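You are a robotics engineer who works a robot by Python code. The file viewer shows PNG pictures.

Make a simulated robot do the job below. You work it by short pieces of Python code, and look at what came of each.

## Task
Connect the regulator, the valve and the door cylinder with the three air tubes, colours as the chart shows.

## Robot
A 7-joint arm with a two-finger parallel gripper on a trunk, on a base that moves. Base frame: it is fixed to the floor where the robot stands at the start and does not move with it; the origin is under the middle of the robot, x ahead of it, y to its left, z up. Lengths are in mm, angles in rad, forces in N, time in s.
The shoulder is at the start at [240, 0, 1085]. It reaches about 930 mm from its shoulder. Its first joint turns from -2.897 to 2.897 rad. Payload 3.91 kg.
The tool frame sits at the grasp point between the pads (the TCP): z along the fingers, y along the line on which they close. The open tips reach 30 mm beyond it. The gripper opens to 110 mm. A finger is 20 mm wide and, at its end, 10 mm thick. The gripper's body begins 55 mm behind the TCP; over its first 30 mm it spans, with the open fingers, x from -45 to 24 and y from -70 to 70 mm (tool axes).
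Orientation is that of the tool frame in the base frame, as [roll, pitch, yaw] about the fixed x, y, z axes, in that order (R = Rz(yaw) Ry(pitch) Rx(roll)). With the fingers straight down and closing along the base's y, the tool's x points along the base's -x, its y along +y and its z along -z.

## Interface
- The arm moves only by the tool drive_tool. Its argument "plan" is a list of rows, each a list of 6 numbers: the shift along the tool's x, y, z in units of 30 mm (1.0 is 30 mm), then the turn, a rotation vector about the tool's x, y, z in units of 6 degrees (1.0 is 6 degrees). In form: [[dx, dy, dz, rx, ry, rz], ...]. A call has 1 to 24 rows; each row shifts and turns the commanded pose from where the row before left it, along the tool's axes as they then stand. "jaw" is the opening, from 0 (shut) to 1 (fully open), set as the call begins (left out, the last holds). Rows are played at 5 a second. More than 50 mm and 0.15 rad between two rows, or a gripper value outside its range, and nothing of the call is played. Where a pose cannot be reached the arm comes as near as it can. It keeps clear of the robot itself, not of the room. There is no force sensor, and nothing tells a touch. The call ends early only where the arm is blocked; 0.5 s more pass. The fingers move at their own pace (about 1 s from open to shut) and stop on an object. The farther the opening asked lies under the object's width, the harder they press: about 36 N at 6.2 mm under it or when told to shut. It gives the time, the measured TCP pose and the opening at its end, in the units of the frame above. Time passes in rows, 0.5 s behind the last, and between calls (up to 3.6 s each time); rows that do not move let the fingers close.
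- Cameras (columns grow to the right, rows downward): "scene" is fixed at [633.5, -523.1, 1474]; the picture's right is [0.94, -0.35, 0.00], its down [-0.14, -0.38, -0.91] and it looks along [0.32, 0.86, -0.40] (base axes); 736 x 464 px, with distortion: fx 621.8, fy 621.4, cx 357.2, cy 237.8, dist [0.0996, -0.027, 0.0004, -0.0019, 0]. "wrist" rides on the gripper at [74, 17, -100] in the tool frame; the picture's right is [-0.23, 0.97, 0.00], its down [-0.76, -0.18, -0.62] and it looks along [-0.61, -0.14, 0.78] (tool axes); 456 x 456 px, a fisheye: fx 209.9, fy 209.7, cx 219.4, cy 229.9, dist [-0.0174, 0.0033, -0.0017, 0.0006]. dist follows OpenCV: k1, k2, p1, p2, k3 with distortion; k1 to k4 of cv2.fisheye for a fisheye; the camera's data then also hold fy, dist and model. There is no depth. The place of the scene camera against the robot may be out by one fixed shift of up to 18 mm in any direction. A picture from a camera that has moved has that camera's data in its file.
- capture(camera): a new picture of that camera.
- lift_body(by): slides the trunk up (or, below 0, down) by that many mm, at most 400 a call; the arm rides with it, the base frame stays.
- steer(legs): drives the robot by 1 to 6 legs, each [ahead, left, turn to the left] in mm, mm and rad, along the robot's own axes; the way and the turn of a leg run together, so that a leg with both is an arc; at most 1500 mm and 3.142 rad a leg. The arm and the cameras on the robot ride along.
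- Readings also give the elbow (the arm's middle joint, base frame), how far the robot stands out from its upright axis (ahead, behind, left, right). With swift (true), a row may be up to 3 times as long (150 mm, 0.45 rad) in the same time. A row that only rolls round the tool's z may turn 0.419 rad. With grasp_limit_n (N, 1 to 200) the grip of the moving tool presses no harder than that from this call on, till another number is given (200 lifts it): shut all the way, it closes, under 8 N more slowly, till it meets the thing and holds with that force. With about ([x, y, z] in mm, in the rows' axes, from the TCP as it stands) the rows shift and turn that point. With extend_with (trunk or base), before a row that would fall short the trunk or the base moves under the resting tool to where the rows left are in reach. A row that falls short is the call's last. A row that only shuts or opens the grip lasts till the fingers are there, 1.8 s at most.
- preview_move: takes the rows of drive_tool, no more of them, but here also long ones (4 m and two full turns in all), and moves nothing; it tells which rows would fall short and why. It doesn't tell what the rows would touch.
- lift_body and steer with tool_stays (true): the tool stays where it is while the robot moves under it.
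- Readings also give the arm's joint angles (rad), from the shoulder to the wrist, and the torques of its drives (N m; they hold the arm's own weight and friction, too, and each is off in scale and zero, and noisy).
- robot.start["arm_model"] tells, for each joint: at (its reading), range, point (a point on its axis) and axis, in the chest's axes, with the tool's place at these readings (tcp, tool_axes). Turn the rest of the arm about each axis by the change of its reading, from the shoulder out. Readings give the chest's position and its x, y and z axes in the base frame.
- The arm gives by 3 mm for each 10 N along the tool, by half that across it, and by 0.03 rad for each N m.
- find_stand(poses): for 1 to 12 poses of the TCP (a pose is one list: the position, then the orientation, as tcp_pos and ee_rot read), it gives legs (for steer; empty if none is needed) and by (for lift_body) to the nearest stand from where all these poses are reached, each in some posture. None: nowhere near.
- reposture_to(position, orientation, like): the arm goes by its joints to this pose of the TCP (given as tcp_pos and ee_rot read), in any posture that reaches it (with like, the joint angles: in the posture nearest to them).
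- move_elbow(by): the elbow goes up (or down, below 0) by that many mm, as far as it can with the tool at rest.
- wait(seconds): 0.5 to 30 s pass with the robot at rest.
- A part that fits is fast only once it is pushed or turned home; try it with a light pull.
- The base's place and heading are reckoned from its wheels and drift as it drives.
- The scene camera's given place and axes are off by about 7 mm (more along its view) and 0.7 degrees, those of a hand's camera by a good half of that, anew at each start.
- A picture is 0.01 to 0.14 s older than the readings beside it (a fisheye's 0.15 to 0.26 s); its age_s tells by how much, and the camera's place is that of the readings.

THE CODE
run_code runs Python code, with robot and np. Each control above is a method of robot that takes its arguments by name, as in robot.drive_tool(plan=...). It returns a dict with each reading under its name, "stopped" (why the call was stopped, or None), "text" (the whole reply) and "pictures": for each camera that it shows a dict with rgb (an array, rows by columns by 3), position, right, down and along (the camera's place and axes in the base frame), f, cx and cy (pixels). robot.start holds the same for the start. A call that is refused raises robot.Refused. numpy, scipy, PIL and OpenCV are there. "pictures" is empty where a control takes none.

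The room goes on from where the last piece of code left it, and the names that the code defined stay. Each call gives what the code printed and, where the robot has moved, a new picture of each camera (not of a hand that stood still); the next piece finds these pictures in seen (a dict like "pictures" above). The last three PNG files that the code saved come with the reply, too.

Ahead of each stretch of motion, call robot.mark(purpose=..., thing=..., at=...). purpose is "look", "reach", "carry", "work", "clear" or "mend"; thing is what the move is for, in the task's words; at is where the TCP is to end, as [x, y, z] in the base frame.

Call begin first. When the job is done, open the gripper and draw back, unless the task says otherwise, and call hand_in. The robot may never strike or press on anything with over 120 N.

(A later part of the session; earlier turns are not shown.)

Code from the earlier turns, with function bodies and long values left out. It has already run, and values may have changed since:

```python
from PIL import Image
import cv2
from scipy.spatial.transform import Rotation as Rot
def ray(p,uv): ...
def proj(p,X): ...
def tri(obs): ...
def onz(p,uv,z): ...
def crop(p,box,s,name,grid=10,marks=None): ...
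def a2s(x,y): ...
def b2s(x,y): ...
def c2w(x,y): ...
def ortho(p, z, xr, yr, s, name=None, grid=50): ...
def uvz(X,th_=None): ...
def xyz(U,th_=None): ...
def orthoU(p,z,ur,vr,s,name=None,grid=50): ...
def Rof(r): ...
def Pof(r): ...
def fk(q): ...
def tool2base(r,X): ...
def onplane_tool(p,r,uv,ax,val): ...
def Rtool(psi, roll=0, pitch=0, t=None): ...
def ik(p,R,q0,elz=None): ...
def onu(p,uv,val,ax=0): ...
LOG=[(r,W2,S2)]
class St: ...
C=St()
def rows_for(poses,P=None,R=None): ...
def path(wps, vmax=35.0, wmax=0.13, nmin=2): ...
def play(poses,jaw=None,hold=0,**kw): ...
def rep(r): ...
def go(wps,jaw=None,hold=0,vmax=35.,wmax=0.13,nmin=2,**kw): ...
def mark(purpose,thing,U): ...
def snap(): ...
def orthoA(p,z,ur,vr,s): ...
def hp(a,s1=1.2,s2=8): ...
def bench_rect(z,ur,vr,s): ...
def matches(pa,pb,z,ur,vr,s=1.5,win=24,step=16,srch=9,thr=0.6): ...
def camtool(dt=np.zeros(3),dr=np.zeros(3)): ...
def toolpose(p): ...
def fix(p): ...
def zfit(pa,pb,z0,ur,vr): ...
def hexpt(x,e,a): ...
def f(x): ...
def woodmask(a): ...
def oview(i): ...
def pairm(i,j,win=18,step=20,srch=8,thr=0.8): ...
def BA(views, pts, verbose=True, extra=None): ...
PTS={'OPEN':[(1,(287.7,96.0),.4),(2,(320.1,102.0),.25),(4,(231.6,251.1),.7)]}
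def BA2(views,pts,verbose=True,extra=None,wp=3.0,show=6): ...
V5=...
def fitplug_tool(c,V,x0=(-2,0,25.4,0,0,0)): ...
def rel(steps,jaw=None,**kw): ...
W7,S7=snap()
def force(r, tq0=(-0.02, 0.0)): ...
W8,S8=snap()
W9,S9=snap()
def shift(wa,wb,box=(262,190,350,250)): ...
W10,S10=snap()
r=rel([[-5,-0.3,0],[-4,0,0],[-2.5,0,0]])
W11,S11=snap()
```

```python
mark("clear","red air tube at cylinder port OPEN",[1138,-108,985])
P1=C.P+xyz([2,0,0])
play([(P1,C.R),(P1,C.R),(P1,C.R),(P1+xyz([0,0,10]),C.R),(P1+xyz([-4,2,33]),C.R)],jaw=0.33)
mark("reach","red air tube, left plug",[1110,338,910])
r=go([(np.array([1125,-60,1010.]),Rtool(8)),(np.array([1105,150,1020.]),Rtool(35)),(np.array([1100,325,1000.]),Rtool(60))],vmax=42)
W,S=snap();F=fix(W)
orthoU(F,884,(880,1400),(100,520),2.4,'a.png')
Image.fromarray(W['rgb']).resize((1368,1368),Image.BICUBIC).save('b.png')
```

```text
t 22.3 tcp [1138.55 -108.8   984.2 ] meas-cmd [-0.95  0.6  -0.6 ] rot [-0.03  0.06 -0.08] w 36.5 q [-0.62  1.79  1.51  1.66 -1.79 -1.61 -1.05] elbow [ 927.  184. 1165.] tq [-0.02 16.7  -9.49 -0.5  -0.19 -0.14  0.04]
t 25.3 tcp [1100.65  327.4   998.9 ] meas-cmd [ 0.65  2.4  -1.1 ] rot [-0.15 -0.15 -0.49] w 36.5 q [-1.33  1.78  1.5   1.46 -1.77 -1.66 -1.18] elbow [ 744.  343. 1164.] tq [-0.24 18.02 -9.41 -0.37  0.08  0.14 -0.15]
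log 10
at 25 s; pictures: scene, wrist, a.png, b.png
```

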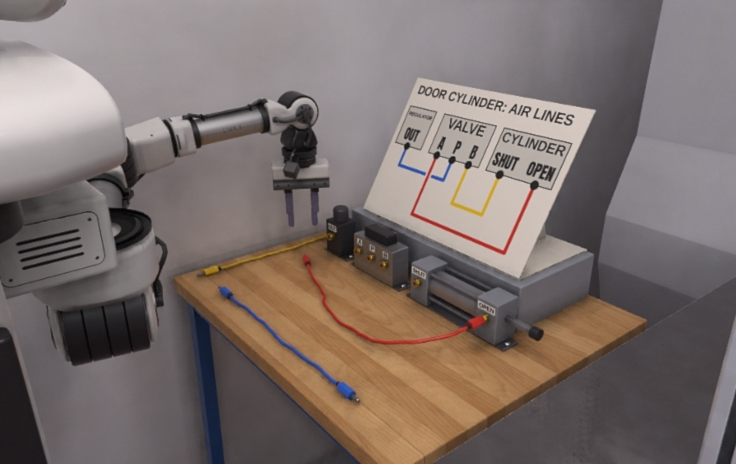

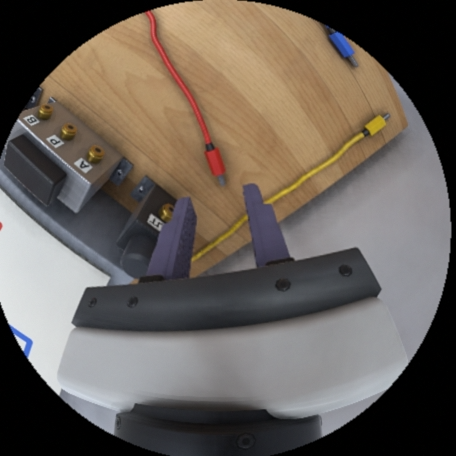

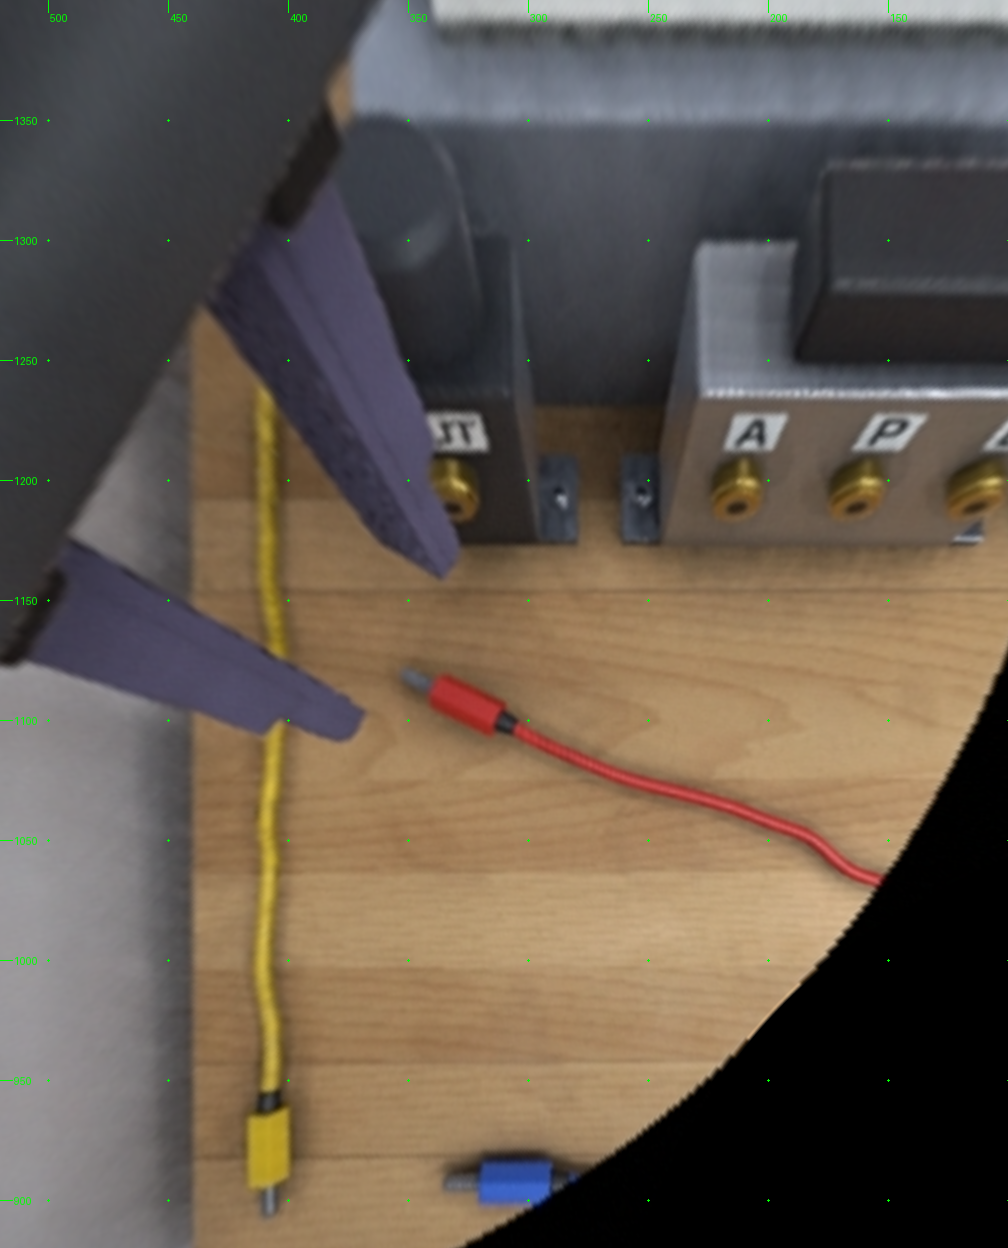

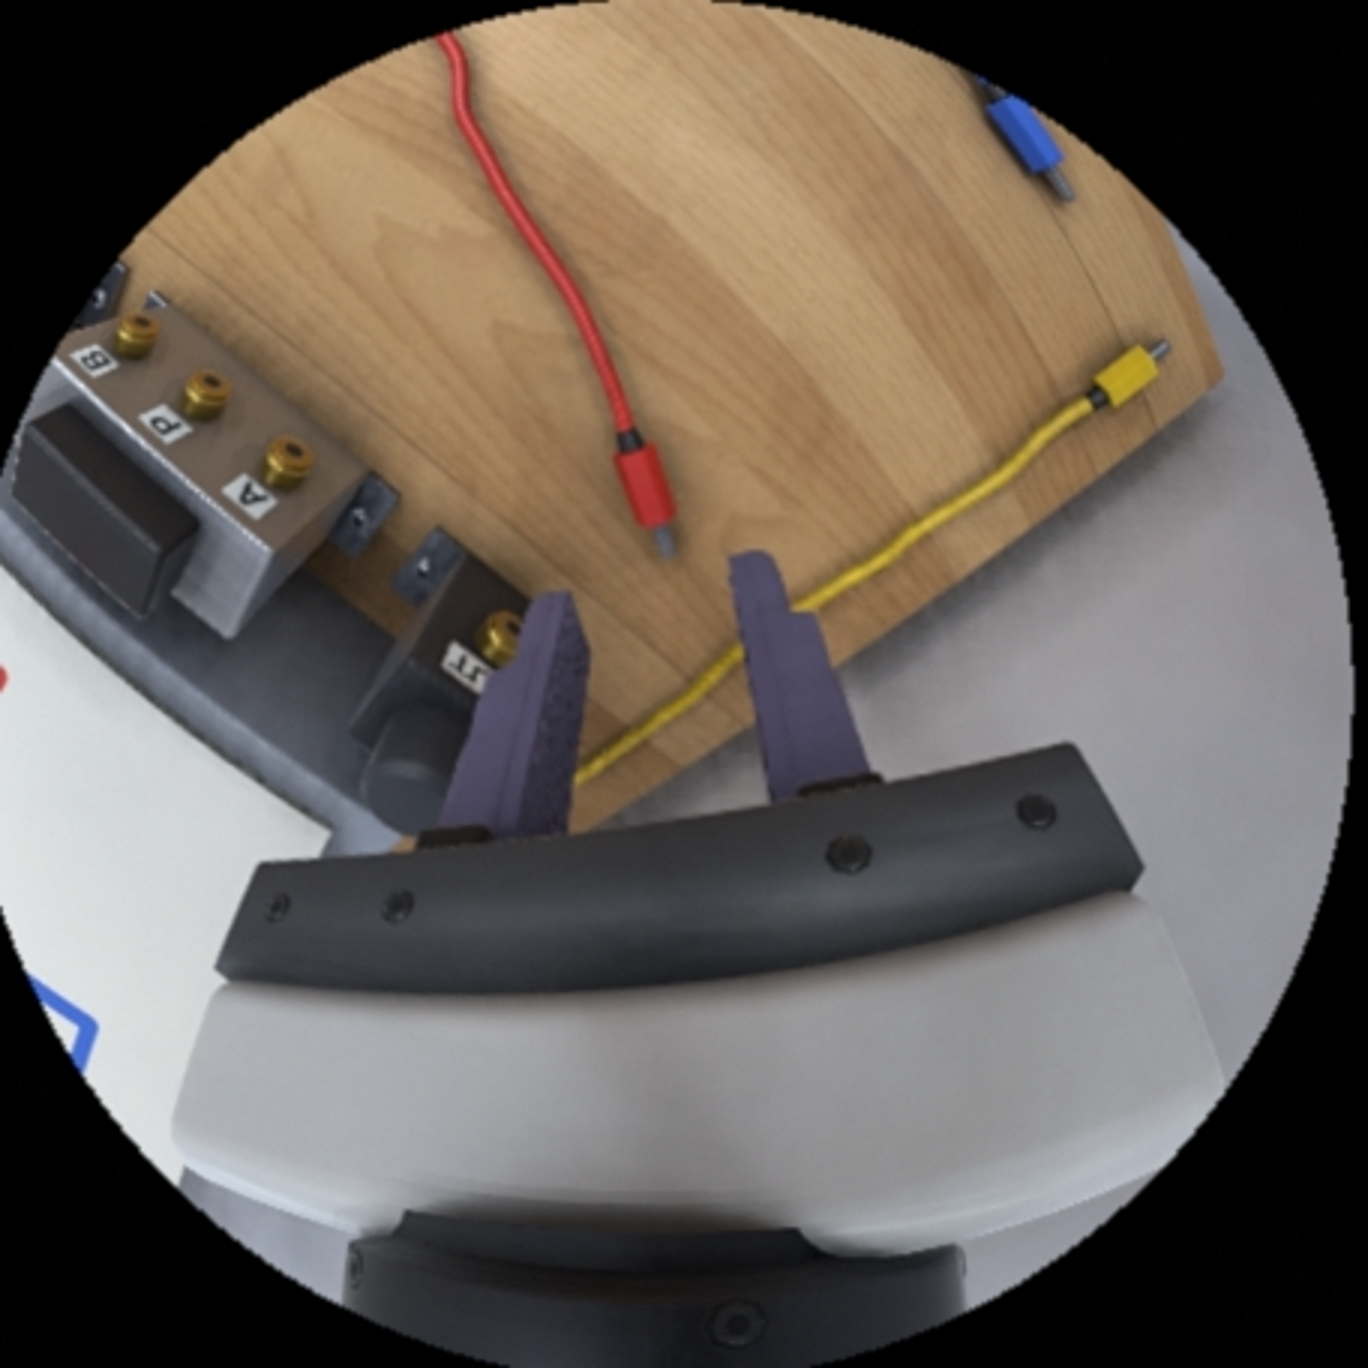

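```python
from scipy.optimize import minimize
ZT2=878.0
def colscore(rgb,col):
    a=rgb.astype(np.float32);R,G,B=a[...,0],a[...,1],a[...,2];s_=R+G+B+10
    if col=='red': return np.clip(((R-G)/s_-0.13)/0.10,0,1)
    if col=='blue': return np.clip(((B-R)/s_-0.03)/0.17,0,1)
    if col=='yellow': return np.clip(((G-B)/s_-0.17)/0.10,0,1)
def hexverts(c,psi,roll=0,pitch=0,L=27.6,Rr=7.95):
    Rm=Rot.from_euler('ZYX',[psi,pitch,roll],degrees=True).as_matrix();a=np.radians(np.arange(0,360,60))
    return np.array([np.array(c)+Rm@[e*L/2,Rr*np.cos(t),Rr*np.sin(t)] for e in(-1,1) for t in a])
def fitplug(p,col,c0,psi0,z=None,name=None):
    z=ZT2+6.9 if z is None else z
    uv=proj(p,xyz([c0[0],c0[1],z]));x0,y0=int(uv[0])-36,int(uv[1])-36;K=4
    sc=cv2.warpAffine(colscore(p['rgb'],col),np.array([[K,0,-x0*K],[0,K,-y0*K]],float),(72*K,72*K),flags=cv2.INTER_LINEAR)
    def cost(x):
        v=(proj(p,xyz(hexverts([x[0],x[1],z],x[2])))-[x0,y0])*K
        m=np.zeros(sc.shape,np.uint8);cv2.fillConvexPoly(m,cv2.convexHull((v*16).astype(np.int32)),255,cv2.LINE_AA,4)
        return -((m/255.)*(sc-0.5)).sum()/m.sum()*255
    best=min((minimize(cost,[c0[0]+a,c0[1]+b,psi0],method='Nelder-Mead',options=dict(initial_simplex=np.array([c0[0]+a,c0[1]+b,psi0])+np.vstack([np.zeros(3),np.diag([3,3,6])]),xatol=.02,fatol=1e-5)) for a,b in[(0,0),(-3,-3),(2,-2)]),key=lambda o:o.fun)
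    x=best.x;c=np.array([x[0],x[1],z]);d=np.array([np.cos(np.radians(x[2])),np.sin(np.radians(x[2])),0])
    if name: crop(p,(x0,y0,x0+72,y0+72),12,name,marks=proj(p,xyz(np.vstack([hexverts(c,x[2]),c+d*30,c-d*22]))))
    return c,x[2],best.fun
def darkspot(p,uv,rad=4):
    g=cv2.resize(p['rgb'][...,0].astype(np.float32),None,fx=4,fy=4,interpolation=cv2.INTER_CUBIC)
    cx,cy=(np.array(uv)+.5)*4-.5
    for it in range(3):
        Y,X=np.mgrid[int(cy-rad*4):int(cy+rad*4)+1,int(cx-rad*4):int(cx+rad*4)+1]
        Y=np.clip(Y,0,g.shape[0]-1);X=np.clip(X,0,g.shape[1]-1);v=g[Y,X];m=np.hypot(X-cx,Y-cy)<rad*4
        lo=v[m&(np.hypot(X-cx,Y-cy)<rad*2.5)].min();hi=np.percentile(v[m],75);w=np.clip((lo+0.55*(hi-lo))-v,0,None)*m
        n,lab=cv2.connectedComponents((w>0).astype(np.uint8));k=np.unravel_index(np.argmin(np.where(np.hypot(X-cx,Y-cy)<rad*2.5,v,1e9)),v.shape)
        w=w*(lab==lab[k]);cx,cy=(w*X).sum()/w.sum(),(w*Y).sum()/w.sum()
    return (round((cx+.5)/4-.5,2),round((cy+.5)/4-.5,2))
print(fitplug(F,'red',(1106,325),65,name='a.png'))
print(fitplug(F,'yellow',(922,408),180),fitplug(F,'blue',(907,305),90))
for nm,uv in [('A',(97.3,148.3)),('P',(70.2,127)),('B',(47,106.5))]:
    d=darkspot(W,uv);PTS.setdefault(nm,[]).append((10,d,.3));print(nm,d,onu(F,d,1159.5))
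crop(W,(30,90,120,180),11,'b.png',marks=[PTS[k][-1][1] for k in 'APB'])
```

```text
(array([1106.28,  325.36,  884.9 ]), np.float64(64.03299799962593), np.float64(-0.47099059345270194))
(array([923.49, 407.3 , 884.9 ]), np.float64(178.8186653209547), np.float64(-0.32125256678340486)) (array([908.39, 304.51, 884.9 ]), np.float64(87.48051010660888), np.float64(-0.48930009884291153))
A (np.float64(97.57), np.float64(149.69)) [1159.5   225.79  929.11]
P (np.float64(70.24), np.float64(126.78)) [1159.5   186.48  929.13]
B (np.float64(46.95), np.float64(106.87)) [1159.5   147.32  929.17]
at 25 s; pictures: a.png, b.png
```

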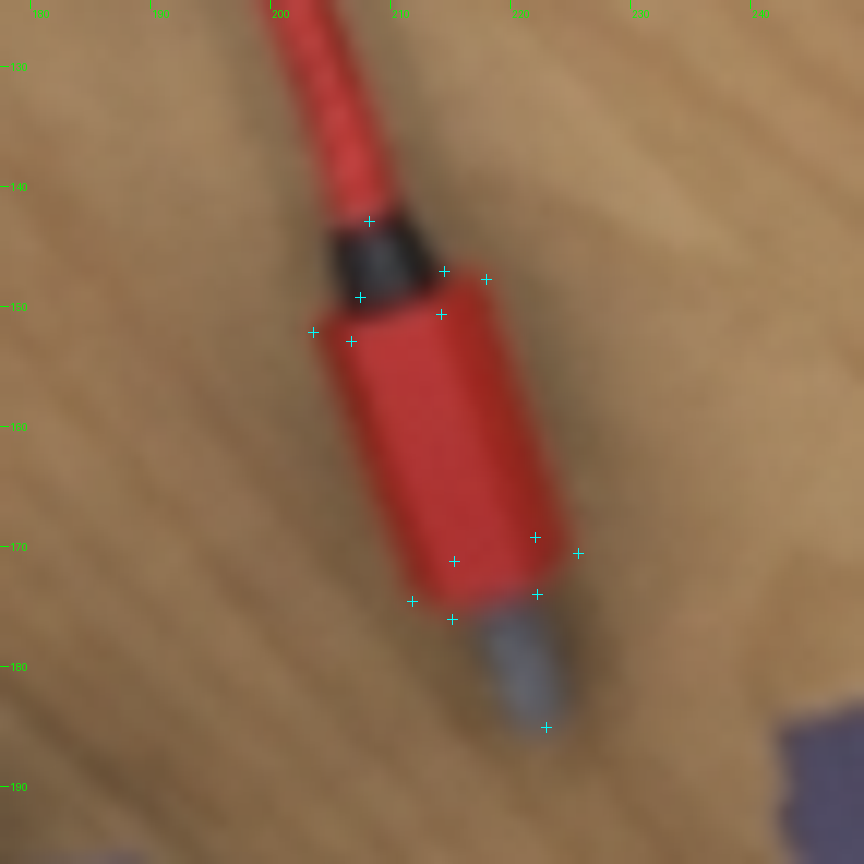

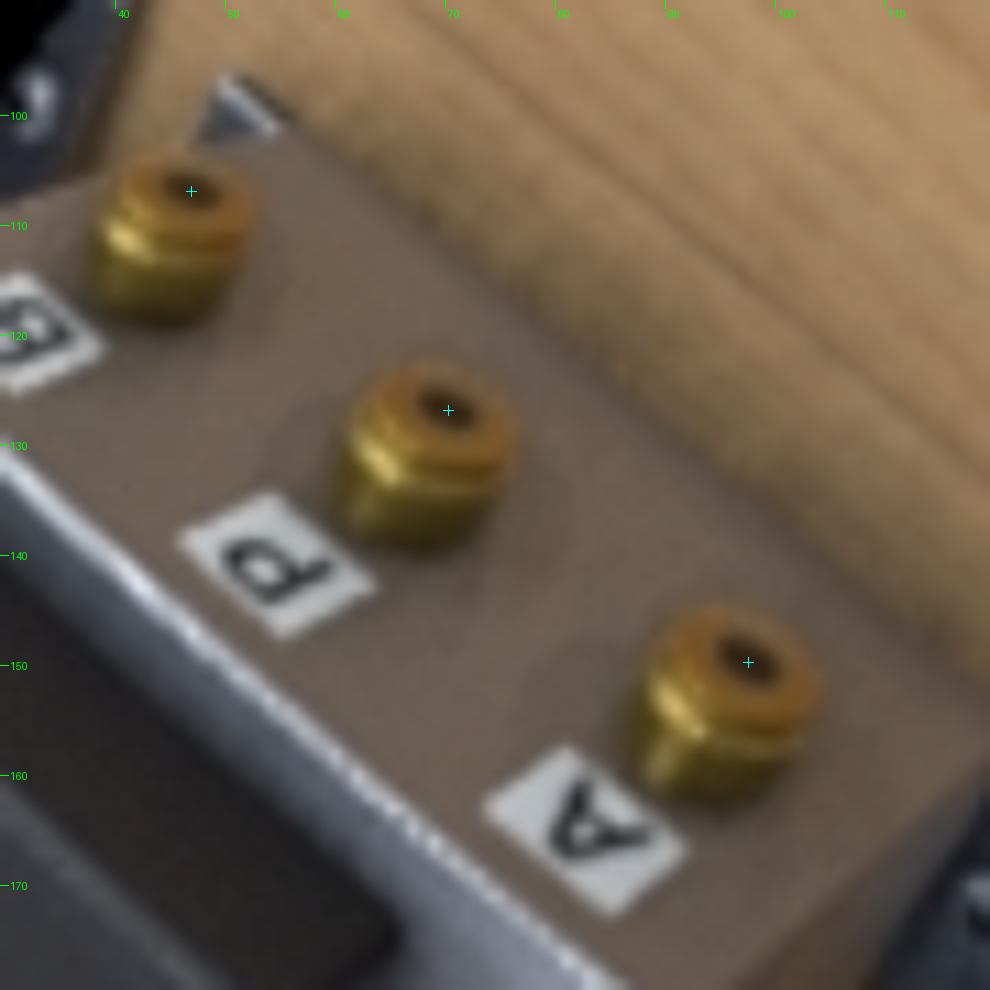

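```python
print(uvz(toolpose(W)[0]-C.P))
r=go([(np.array([1105.6,324.0,910.3])-[0.5,1.2,-1.4],Rtool(64.5))],vmax=26)
W,S=snap();F=fix(W)
def plug_in_tool(W,col,c0,psi0,name=None):
    F=fix(W);c,ps,q=fitplug(F,col,c0,psi0,name=name);P,R=toolpose(W)
    print('plug',c,round(ps,1),round(q,2),'tcp',uvz(P),'in tool',R.T@(xyz(c)-P),'tool psi',np.degrees(np.arctan2(*uvz(-R[:,0])[1::-1])).round(1))
    return c,ps
c,ps=plug_in_tool(W,'red',(1106,325),64,'a.png')
Image.fromarray(W['rgb']).resize((1368,1368),Image.BICUBIC).save('b.png')
```

```text
[ 3.25  3.42 -0.16]
t 26.8 tcp [1107.2   324.21  910.  ] meas-cmd [ 2.1   1.41 -1.7 ] rot [-0.19 -0.01 -0.23] w 36.5 q [-1.32  1.69  1.61  1.49 -1.69 -1.54 -1.29] elbow [ 745.  350. 1124.] tq [-0.85 18.46 -9.99  1.05 -0.08 -0.11 -0.02]
log 11
plug [1104.88  325.36  884.9 ] 64.5 -0.44 tcp [1107.62  323.82  911.3 ] in tool [-0.27  3.13 26.4 ] tool psi 64.4
at 27 s; pictures: scene, wrist, a.png, b.png
```

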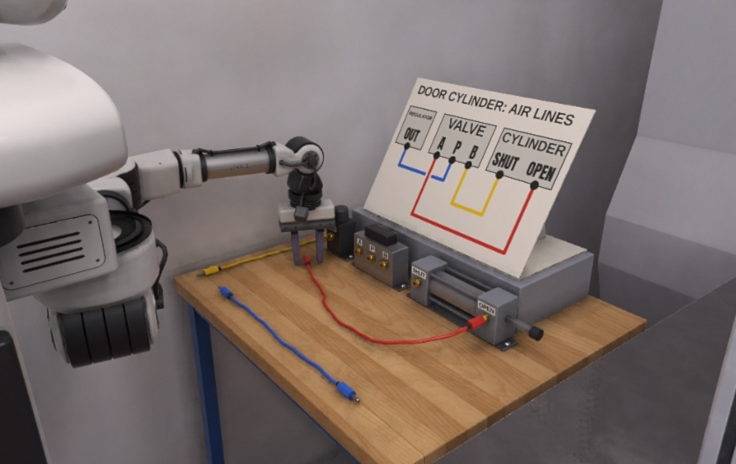

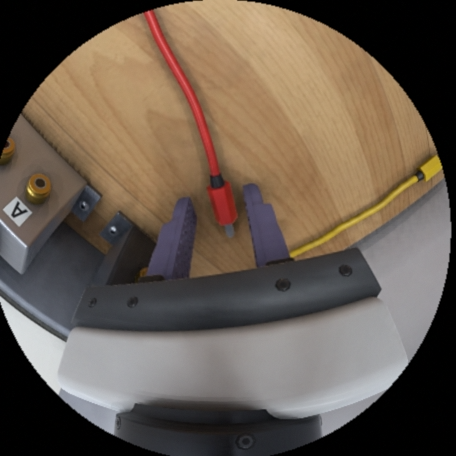

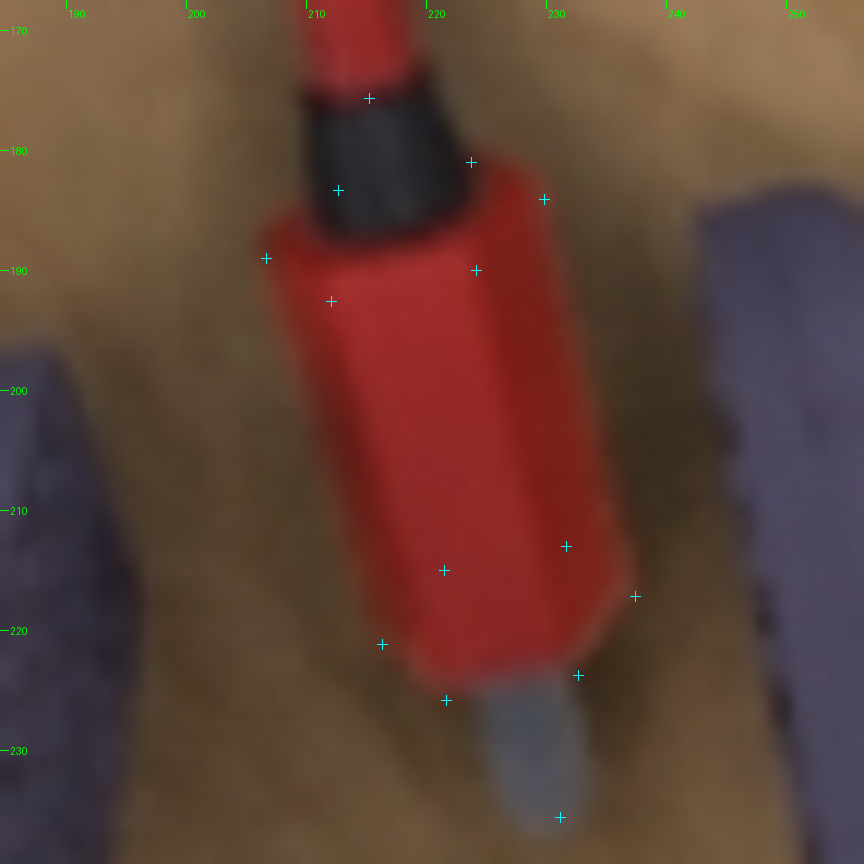

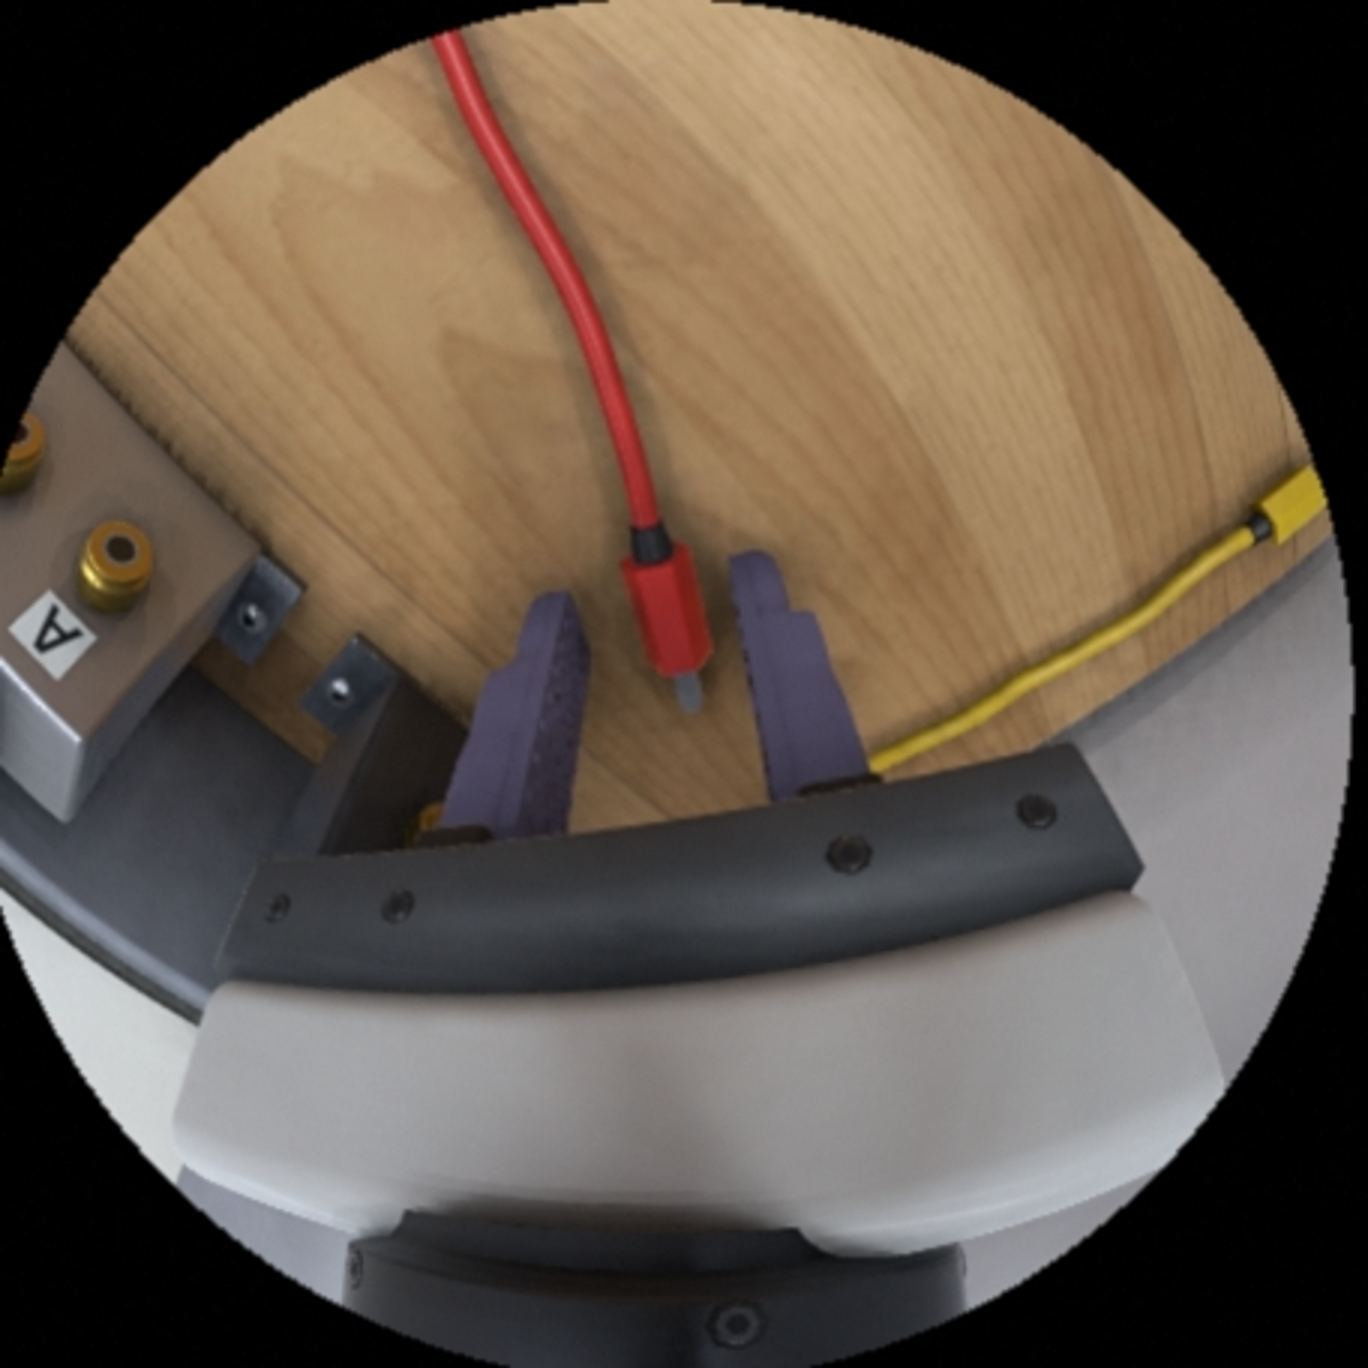

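```python
d=darkspot(W,(40.3,182.3),7);PTS['A'].append((11,d,.3));print(d)
r=play([(C.P+C.R@np.array([2.0,2.9,0.8]),C.R)],jaw=0.0,hold=4)
W,S=snap();F=fix(W)
d=darkspot(W,proj(F,xyz([1159.5,225.8,928])),7);PTS['A'].append((12,d,.3));print(d)
PTS['SHUT']=[(4,darkspot(LOG[4][1],(394.3,218.6)),.3),(9,darkspot(LOG[9][1],(398.7,193)),.3)]
PTS['B'].append((4,darkspot(LOG[4][1],(443.5,206),3),.4));print(PTS['SHUT'])
def rowc(X,zt):
    z=np.array([x[2] for x in X.values()]);u=np.array([x[0] for x in X.values()]);v=np.array([x[1] for x in X.values()])
    return list((z-z.mean())/0.5)+list((u-np.polyval(np.polyfit(v,u,1),v))/0.3)
ba=BA2([0,1,2,3,4,9,10,11,12],PTS,extra=rowc)
crop(W,(180,165,270,265),11,'a.png',marks=[uv for _,uv in V5])
```

```text
(np.float64(39.8), np.float64(182.59))
t 27.8 tcp [1103.66  324.27  910.5 ] meas-cmd [ 2.04  2.03 -0.4 ] rot [-0.19 -0.01 -0.23] w 14.2 q [-1.33  1.68  1.61  1.51 -1.69 -1.54 -1.29] elbow [ 744.  350. 1124.] tq [ 0.09 18.28 -9.38  0.1  -0.04  0.01 -0.04]
log 12
(np.float64(38.04), np.float64(186.89))
[(4, (np.float64(394.35), np.float64(218.67)), 0.3), (9, (np.float64(401.02), np.float64(191.04)), 0.3)]
zt 879.63 +- 0.73 mount [ 0.44  0.6  -0.32 -3.05  3.65 -0.42  9.51  0.8 ] rms 0.56
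3 [ 0.89 -0.46 -0.08  0.62  0.22  0.34] tcp [1098.43 -174.51  909.59] n 269
4 [ 0.24  0.53 -0.15 -3.1  -4.2   1.02] tcp [1114.64 -111.83  950.37] n 265
9 [-0.   -0.24 -0.18 -1.04 -0.96 -2.11] tcp [1144.77 -110.8   950.62] n 235
10 [-0.17  0.02 -0.02  0.65  0.94  0.55] tcp [1101.78  327.93  999.35] n 120
11 [ 0.24  0.12  0.26 -1.25 -0.76 -1.18] tcp [1107.65  324.14  910.91] n 120
12 [-0.06 -0.29 -0.3   0.23 -0.71  0.53] tcp [1104.    323.89  910.5 ] n 120
OPEN [1159.46 -111.01  927.1 ] [[0.3, 0.2], [0.1, 0.0], [-0.2, 0.0], [0.7, -0.0]]
A [1159.21  224.55  927.11] [[-0.1, 0.1], [-0.0, -0.1], [0.1, -0.0]]
P [1159.24  184.68  926.98] [[-0.0, 0.0]]
B [1159.34  144.79  926.87] [[-0.0, -0.0], [0.1, -0.0]]
SHUT [1159.3    49.54  926.95] [[0.1, -0.0], [-0.1, 0.1]]
at 28 s; pictures: scene, wrist, a.png
```

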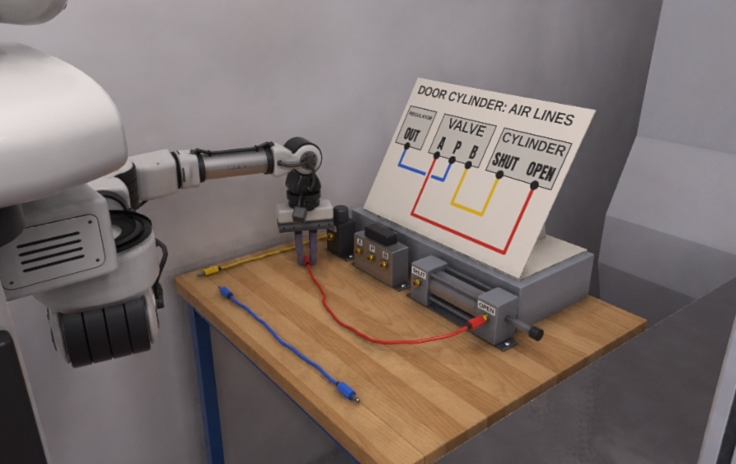

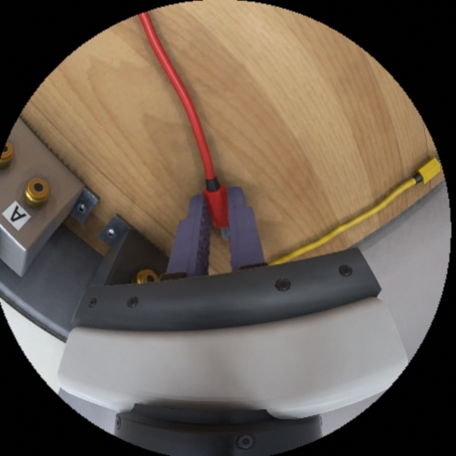

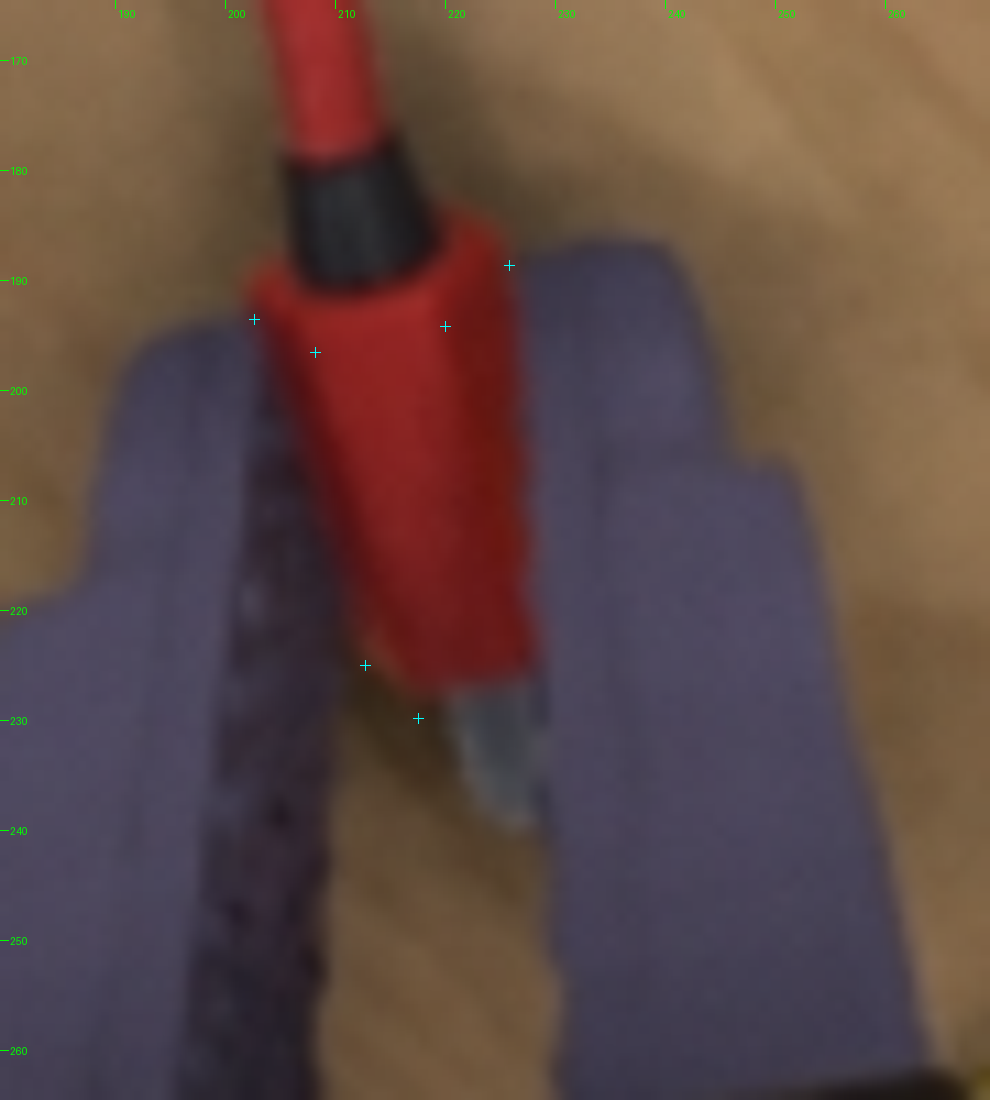

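```python
mark("carry","red air tube to valve port A",[1146,225,951])
r=go([(np.array([1099,315,935.]),Rtool(60)),(np.array([1095,265,953.]),Rtool(28)),(np.array([1115,224.7,951.5])-[1.2,0.8,-1.0],Rtool(0.2))])
W,S=snap();F=fix(W);i=len(LOG)-1
PORT={k:v.copy() for k,v in ba['pts'].items()}
print(force(r),shift(LOG[12][1],W,(204,176,226,200)))
crop(W,(180,165,330,285),9,'a.png',marks=proj(F,xyz(np.array(list(PORT.values())))))
```

```text
t 30.2 tcp [1113.36  225.94  950.9 ] meas-cmd [-0.44  2.04 -1.6 ] rot [-0.03  0.11 -0.11] w 14.2 q [-1.24  1.71  1.51  1.65 -1.71 -1.62 -0.41] elbow [ 772.  338. 1136.] tq [-0.57 16.85 -9.59  0.2   0.01 -0.09 -0.16]
log 13
[-0.31  0.27] (np.float64(-0.25), np.float64(0.5), 0.79)
at 30 s; pictures: scene, wrist, a.png
```

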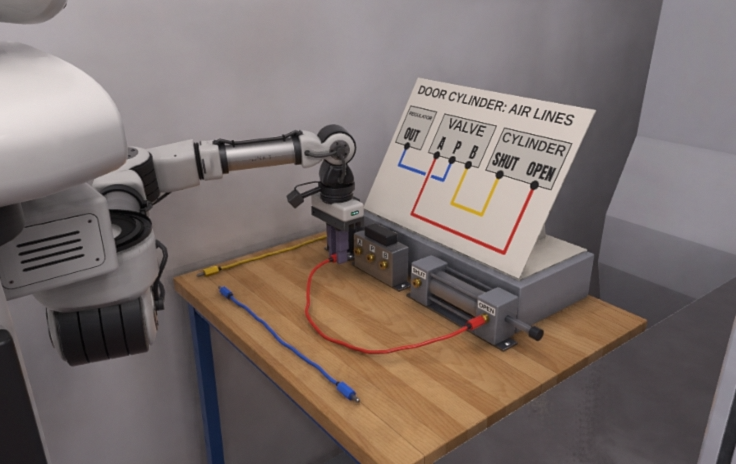

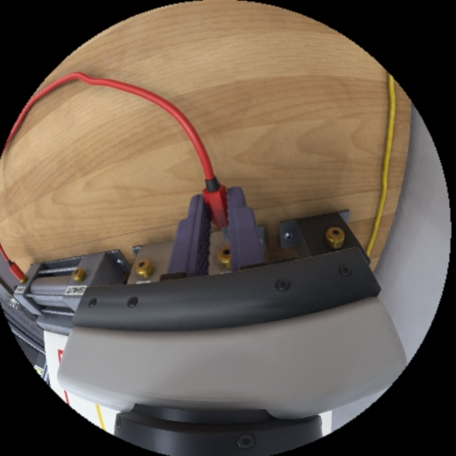

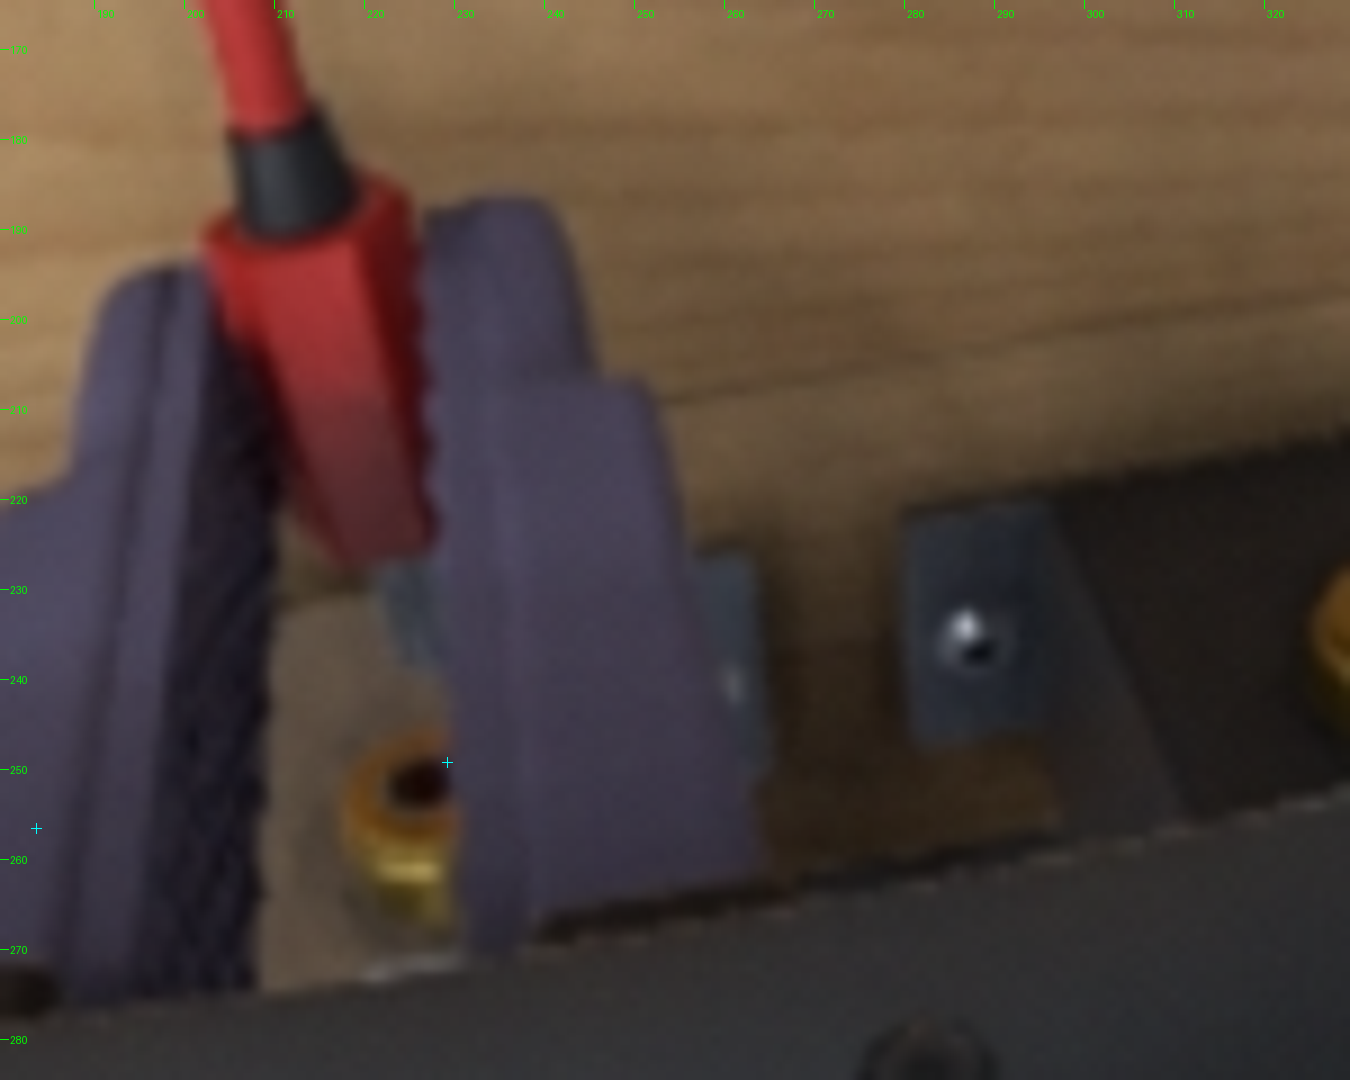

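```python
PTS['A'].append((13,(226.4,251.4),.3))
PTS['B'].append((13,darkspot(W,(143.5,265.5)),.3));PTS['OUT']=[(13,darkspot(W,(334,233)),.3)];PTS['SHUT'].append((13,darkspot(W,(77.5,271.5),3),.5))
print(PTS['B'][-1],PTS['OUT'],PTS['SHUT'][-1])
ba=BA2([0,1,2,3,4,9,10,11,12,13],PTS,extra=rowc,show=3)
def port_in_tool(ba,v,nm):
    P,R=ba['tool'][v];return R.T@(ba['pts'][nm]-P)
print('OPEN in view4',port_in_tool(ba,4,'OPEN'),'seated',port_in_tool(ba,9,'OPEN'),'A now',port_in_tool(ba,13,'A'))
for v in (4,9,13): print(np.degrees(Rot.from_matrix(ba['tool'][v][1]@Rtool(0,t=0).T).as_rotvec()))
```

```text
(13, (np.float64(141.27), np.float64(263.96)), 0.3) [(13, (np.float64(335.31), np.float64(231.89)), 0.3)] (13, (np.float64(76.07), np.float64(271.24)), 0.5)
zt 879.67 +- 0.63 mount [ 0.77  0.79 -0.99 -2.21  4.16 -0.79  9.56  0.99] rms 0.59
11 [ 0.22 -0.36  0.11 -1.17 -0.71 -2.9 ] tcp [1107.62  323.66  910.77] n 173
12 [-0.1  -0.77 -0.46  0.36 -0.63 -1.16] tcp [1103.97  323.41  910.35] n 178
13 [ 0.19  0.82 -0.34 -2.37  2.31  9.03] tcp [1114.84  226.55  951.32] n 325
OPEN [1159.36 -110.66  927.82] [[0.1, 0.2], [0.1, 0.0], [-0.1, 0.0], [0.7, 0.2]]
A [1158.75  223.67  927.72] [[0.0, -0.1], [-0.1, -0.1], [0.0, -0.1], [0.3, 0.1]]
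P [1158.79  183.84  927.83] [[0.0, -0.0]]
B [1158.81  143.65  927.91] [[-0.2, -0.2], [-0.1, 0.1], [0.3, -0.1]]
SHUT [1158.94   49.62  927.77] [[0.1, 0.0], [-0.1, 0.0], [0.1, 0.1]]
OUT [1158.55  318.68  927.85] [[-0.0, -0.0]]
OPEN in view4 [-44.54   1.11  22.75] seated [-14.3    0.08  22.88] A now [-43.96  -3.32  23.45]
[-0.36 -0.23 -0.04]
[-0.35 -0.22 -0.16]
[-0.15  0.21  0.64]
at 30 s; pictures: none, as the robot has not moved
```

```python
mark("work","push red air tube into valve port A",[1146,224,951])
def push_in(dv,dz,dyaw,steps):
    Rn=Rot.from_euler('z',np.radians(dyaw)).as_matrix()@C.R;P=C.P+xyz([0,dv,dz]);poses=[]
    for d in steps: P=P+xyz([d,0,0]);poses.append((P.copy(),Rn))
    return play(poses)
r=push_in(-3.2,0.3,-0.5,[4,4,4,3,3.5])
print('F',force(r));W,S=snap()
A=crop(W,(195,210,245,270),12,'t.png',5);B=crop(W7,(195,210,245,270),12,'t.png',5)
def side(ims,name):
    I=Image.new('RGB',(sum(i.width for i in ims),max(i.height for i in ims)));x=0
    for i in ims: I.paste(i,(x,0));x+=i.width
    I.save(name)
side([A,B],'t.png')
```

```text
t 31.7 tcp [1132.48  223.12  951.2 ] meas-cmd [ 0.18  2.42 -1.6 ] rot [0.15 0.23 0.17] w 14.2 q [-1.19  1.7   1.52  1.58 -1.7  -1.63 -0.39] elbow [ 790.  327. 1134.] tq [ 1.85 16.94 -9.75  0.77 -0.34  0.43  0.08]
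F [ 1.19 -1.99]
log 14
at 32 s; pictures: scene, wrist, t.png
```

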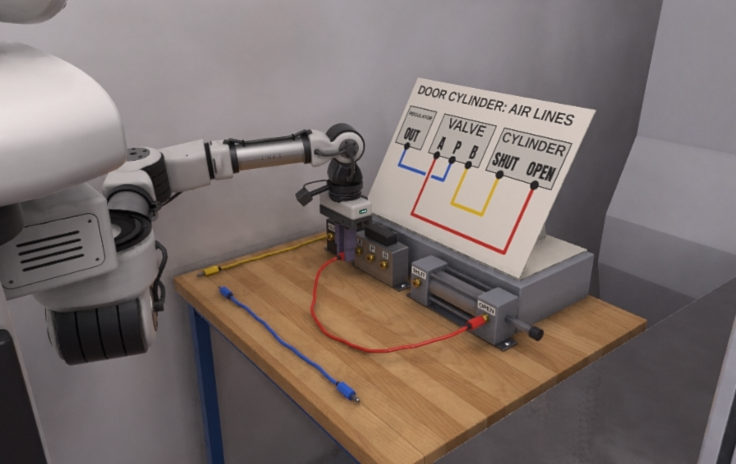

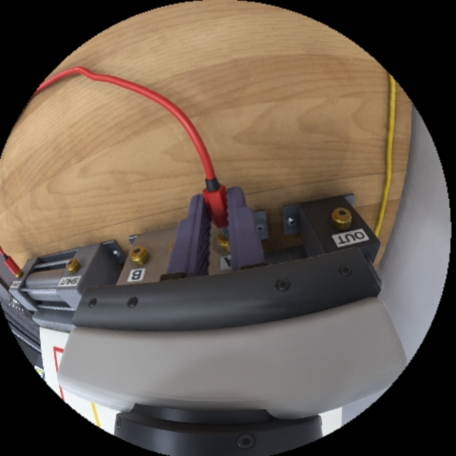

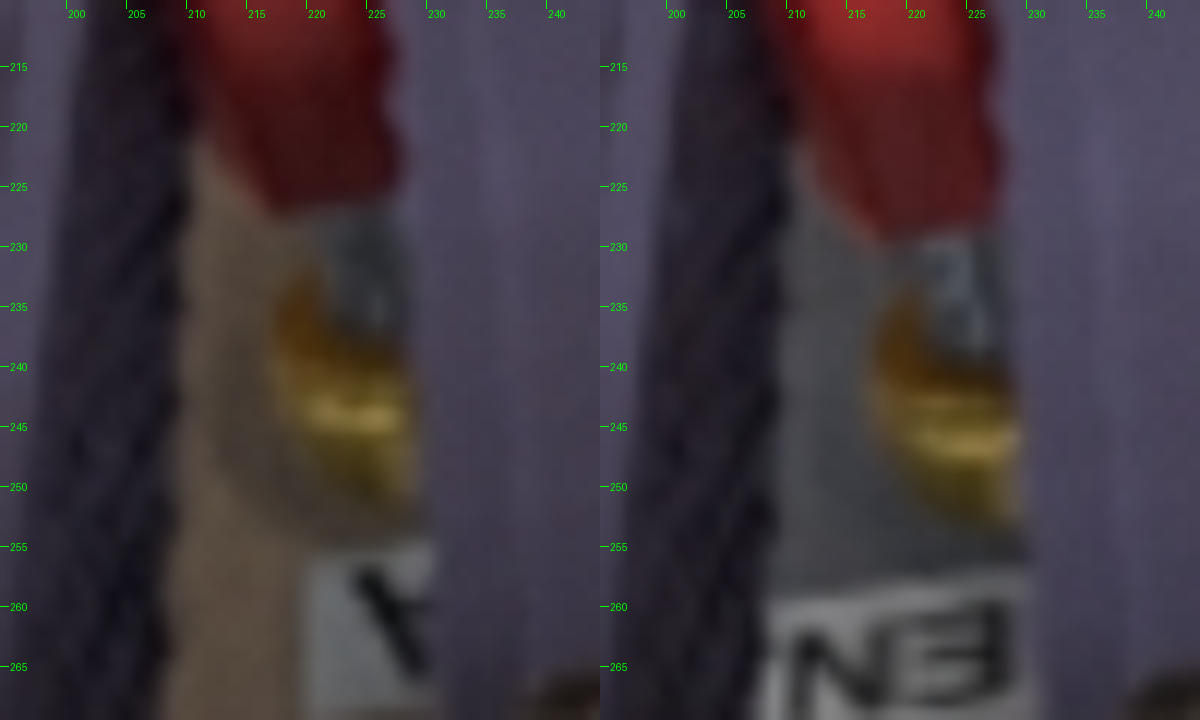

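```python
r=push_in(0.5,0,0,[4,4,3.5,3,2.5,2,2])
print('F',force(r));Wa,S=snap()
side([crop(Wa,(195,210,245,270),12,'t.png',5),crop(W10,(195,210,245,270),12,'t.png',5)],'t.png')
```

```text
t 33.3 tcp [1146.13  222.54  952.2 ] meas-cmd [-7.17  1.34 -0.6 ] rot [0.04 1.55 0.11] w 14.2 q [-1.14  1.71  1.54  1.5  -1.72 -1.64 -0.36] elbow [ 804.  318. 1136.] tq [  5.4   18.69 -12.42  -2.38   1.8    5.2    0.02]
F [23.87 -0.72]
log 15
at 33 s; pictures: scene, wrist, t.png
```

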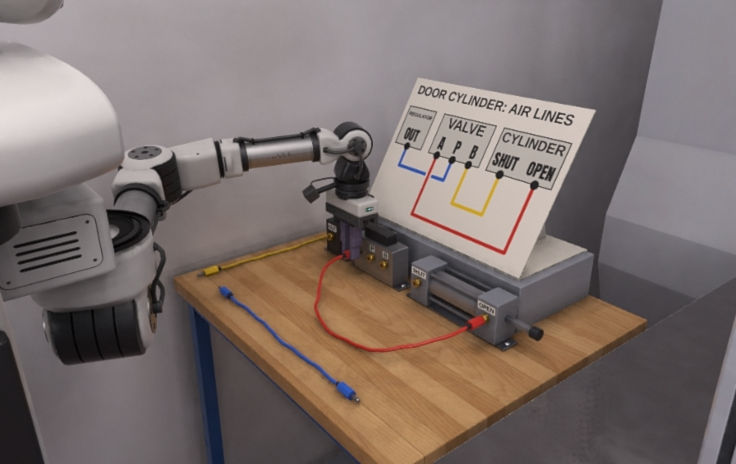

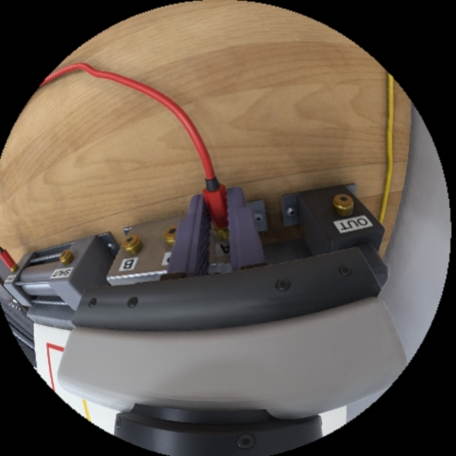

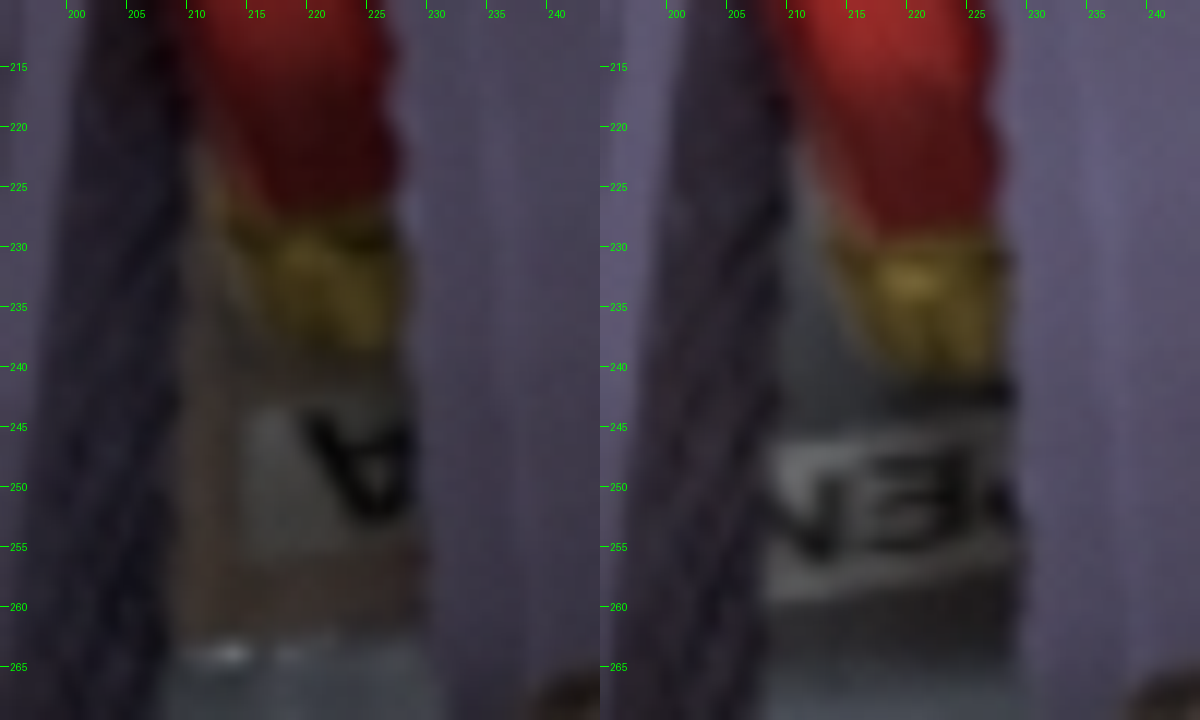

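```python
r=push_in(0,0,0,[-5,-4.5,-3])
print('F',force(r));Wb,S=snap()
print(shift(Wa,Wb,(213,241,228,258)),shift(Wa,Wb,(204,176,226,198)))
orthoU(S,882,(850,1250),(-200,480),1.8,'b.png')
Image.fromarray(Wb['rgb']).resize((1368,1368),Image.BICUBIC).save('a.png')
```

```text
t 34.1 tcp [1144.41  223.07  951.4 ] meas-cmd [ 3.61  1.87 -1.4 ] rot [ 0.2  -0.29  0.22] w 14.2 q [-1.16  1.71  1.52  1.54 -1.7  -1.62 -0.38] elbow [ 797.  324. 1136.] tq [ 0.42 15.32 -8.05  2.74 -1.55 -1.22  0.08]
F [-7.41 -4.17]
log 16
(np.float64(0.25), np.float64(0.5), 0.97) (np.float64(0.0), np.float64(-0.25), 0.99)
at 34 s; pictures: scene, wrist, b.png, a.png
```

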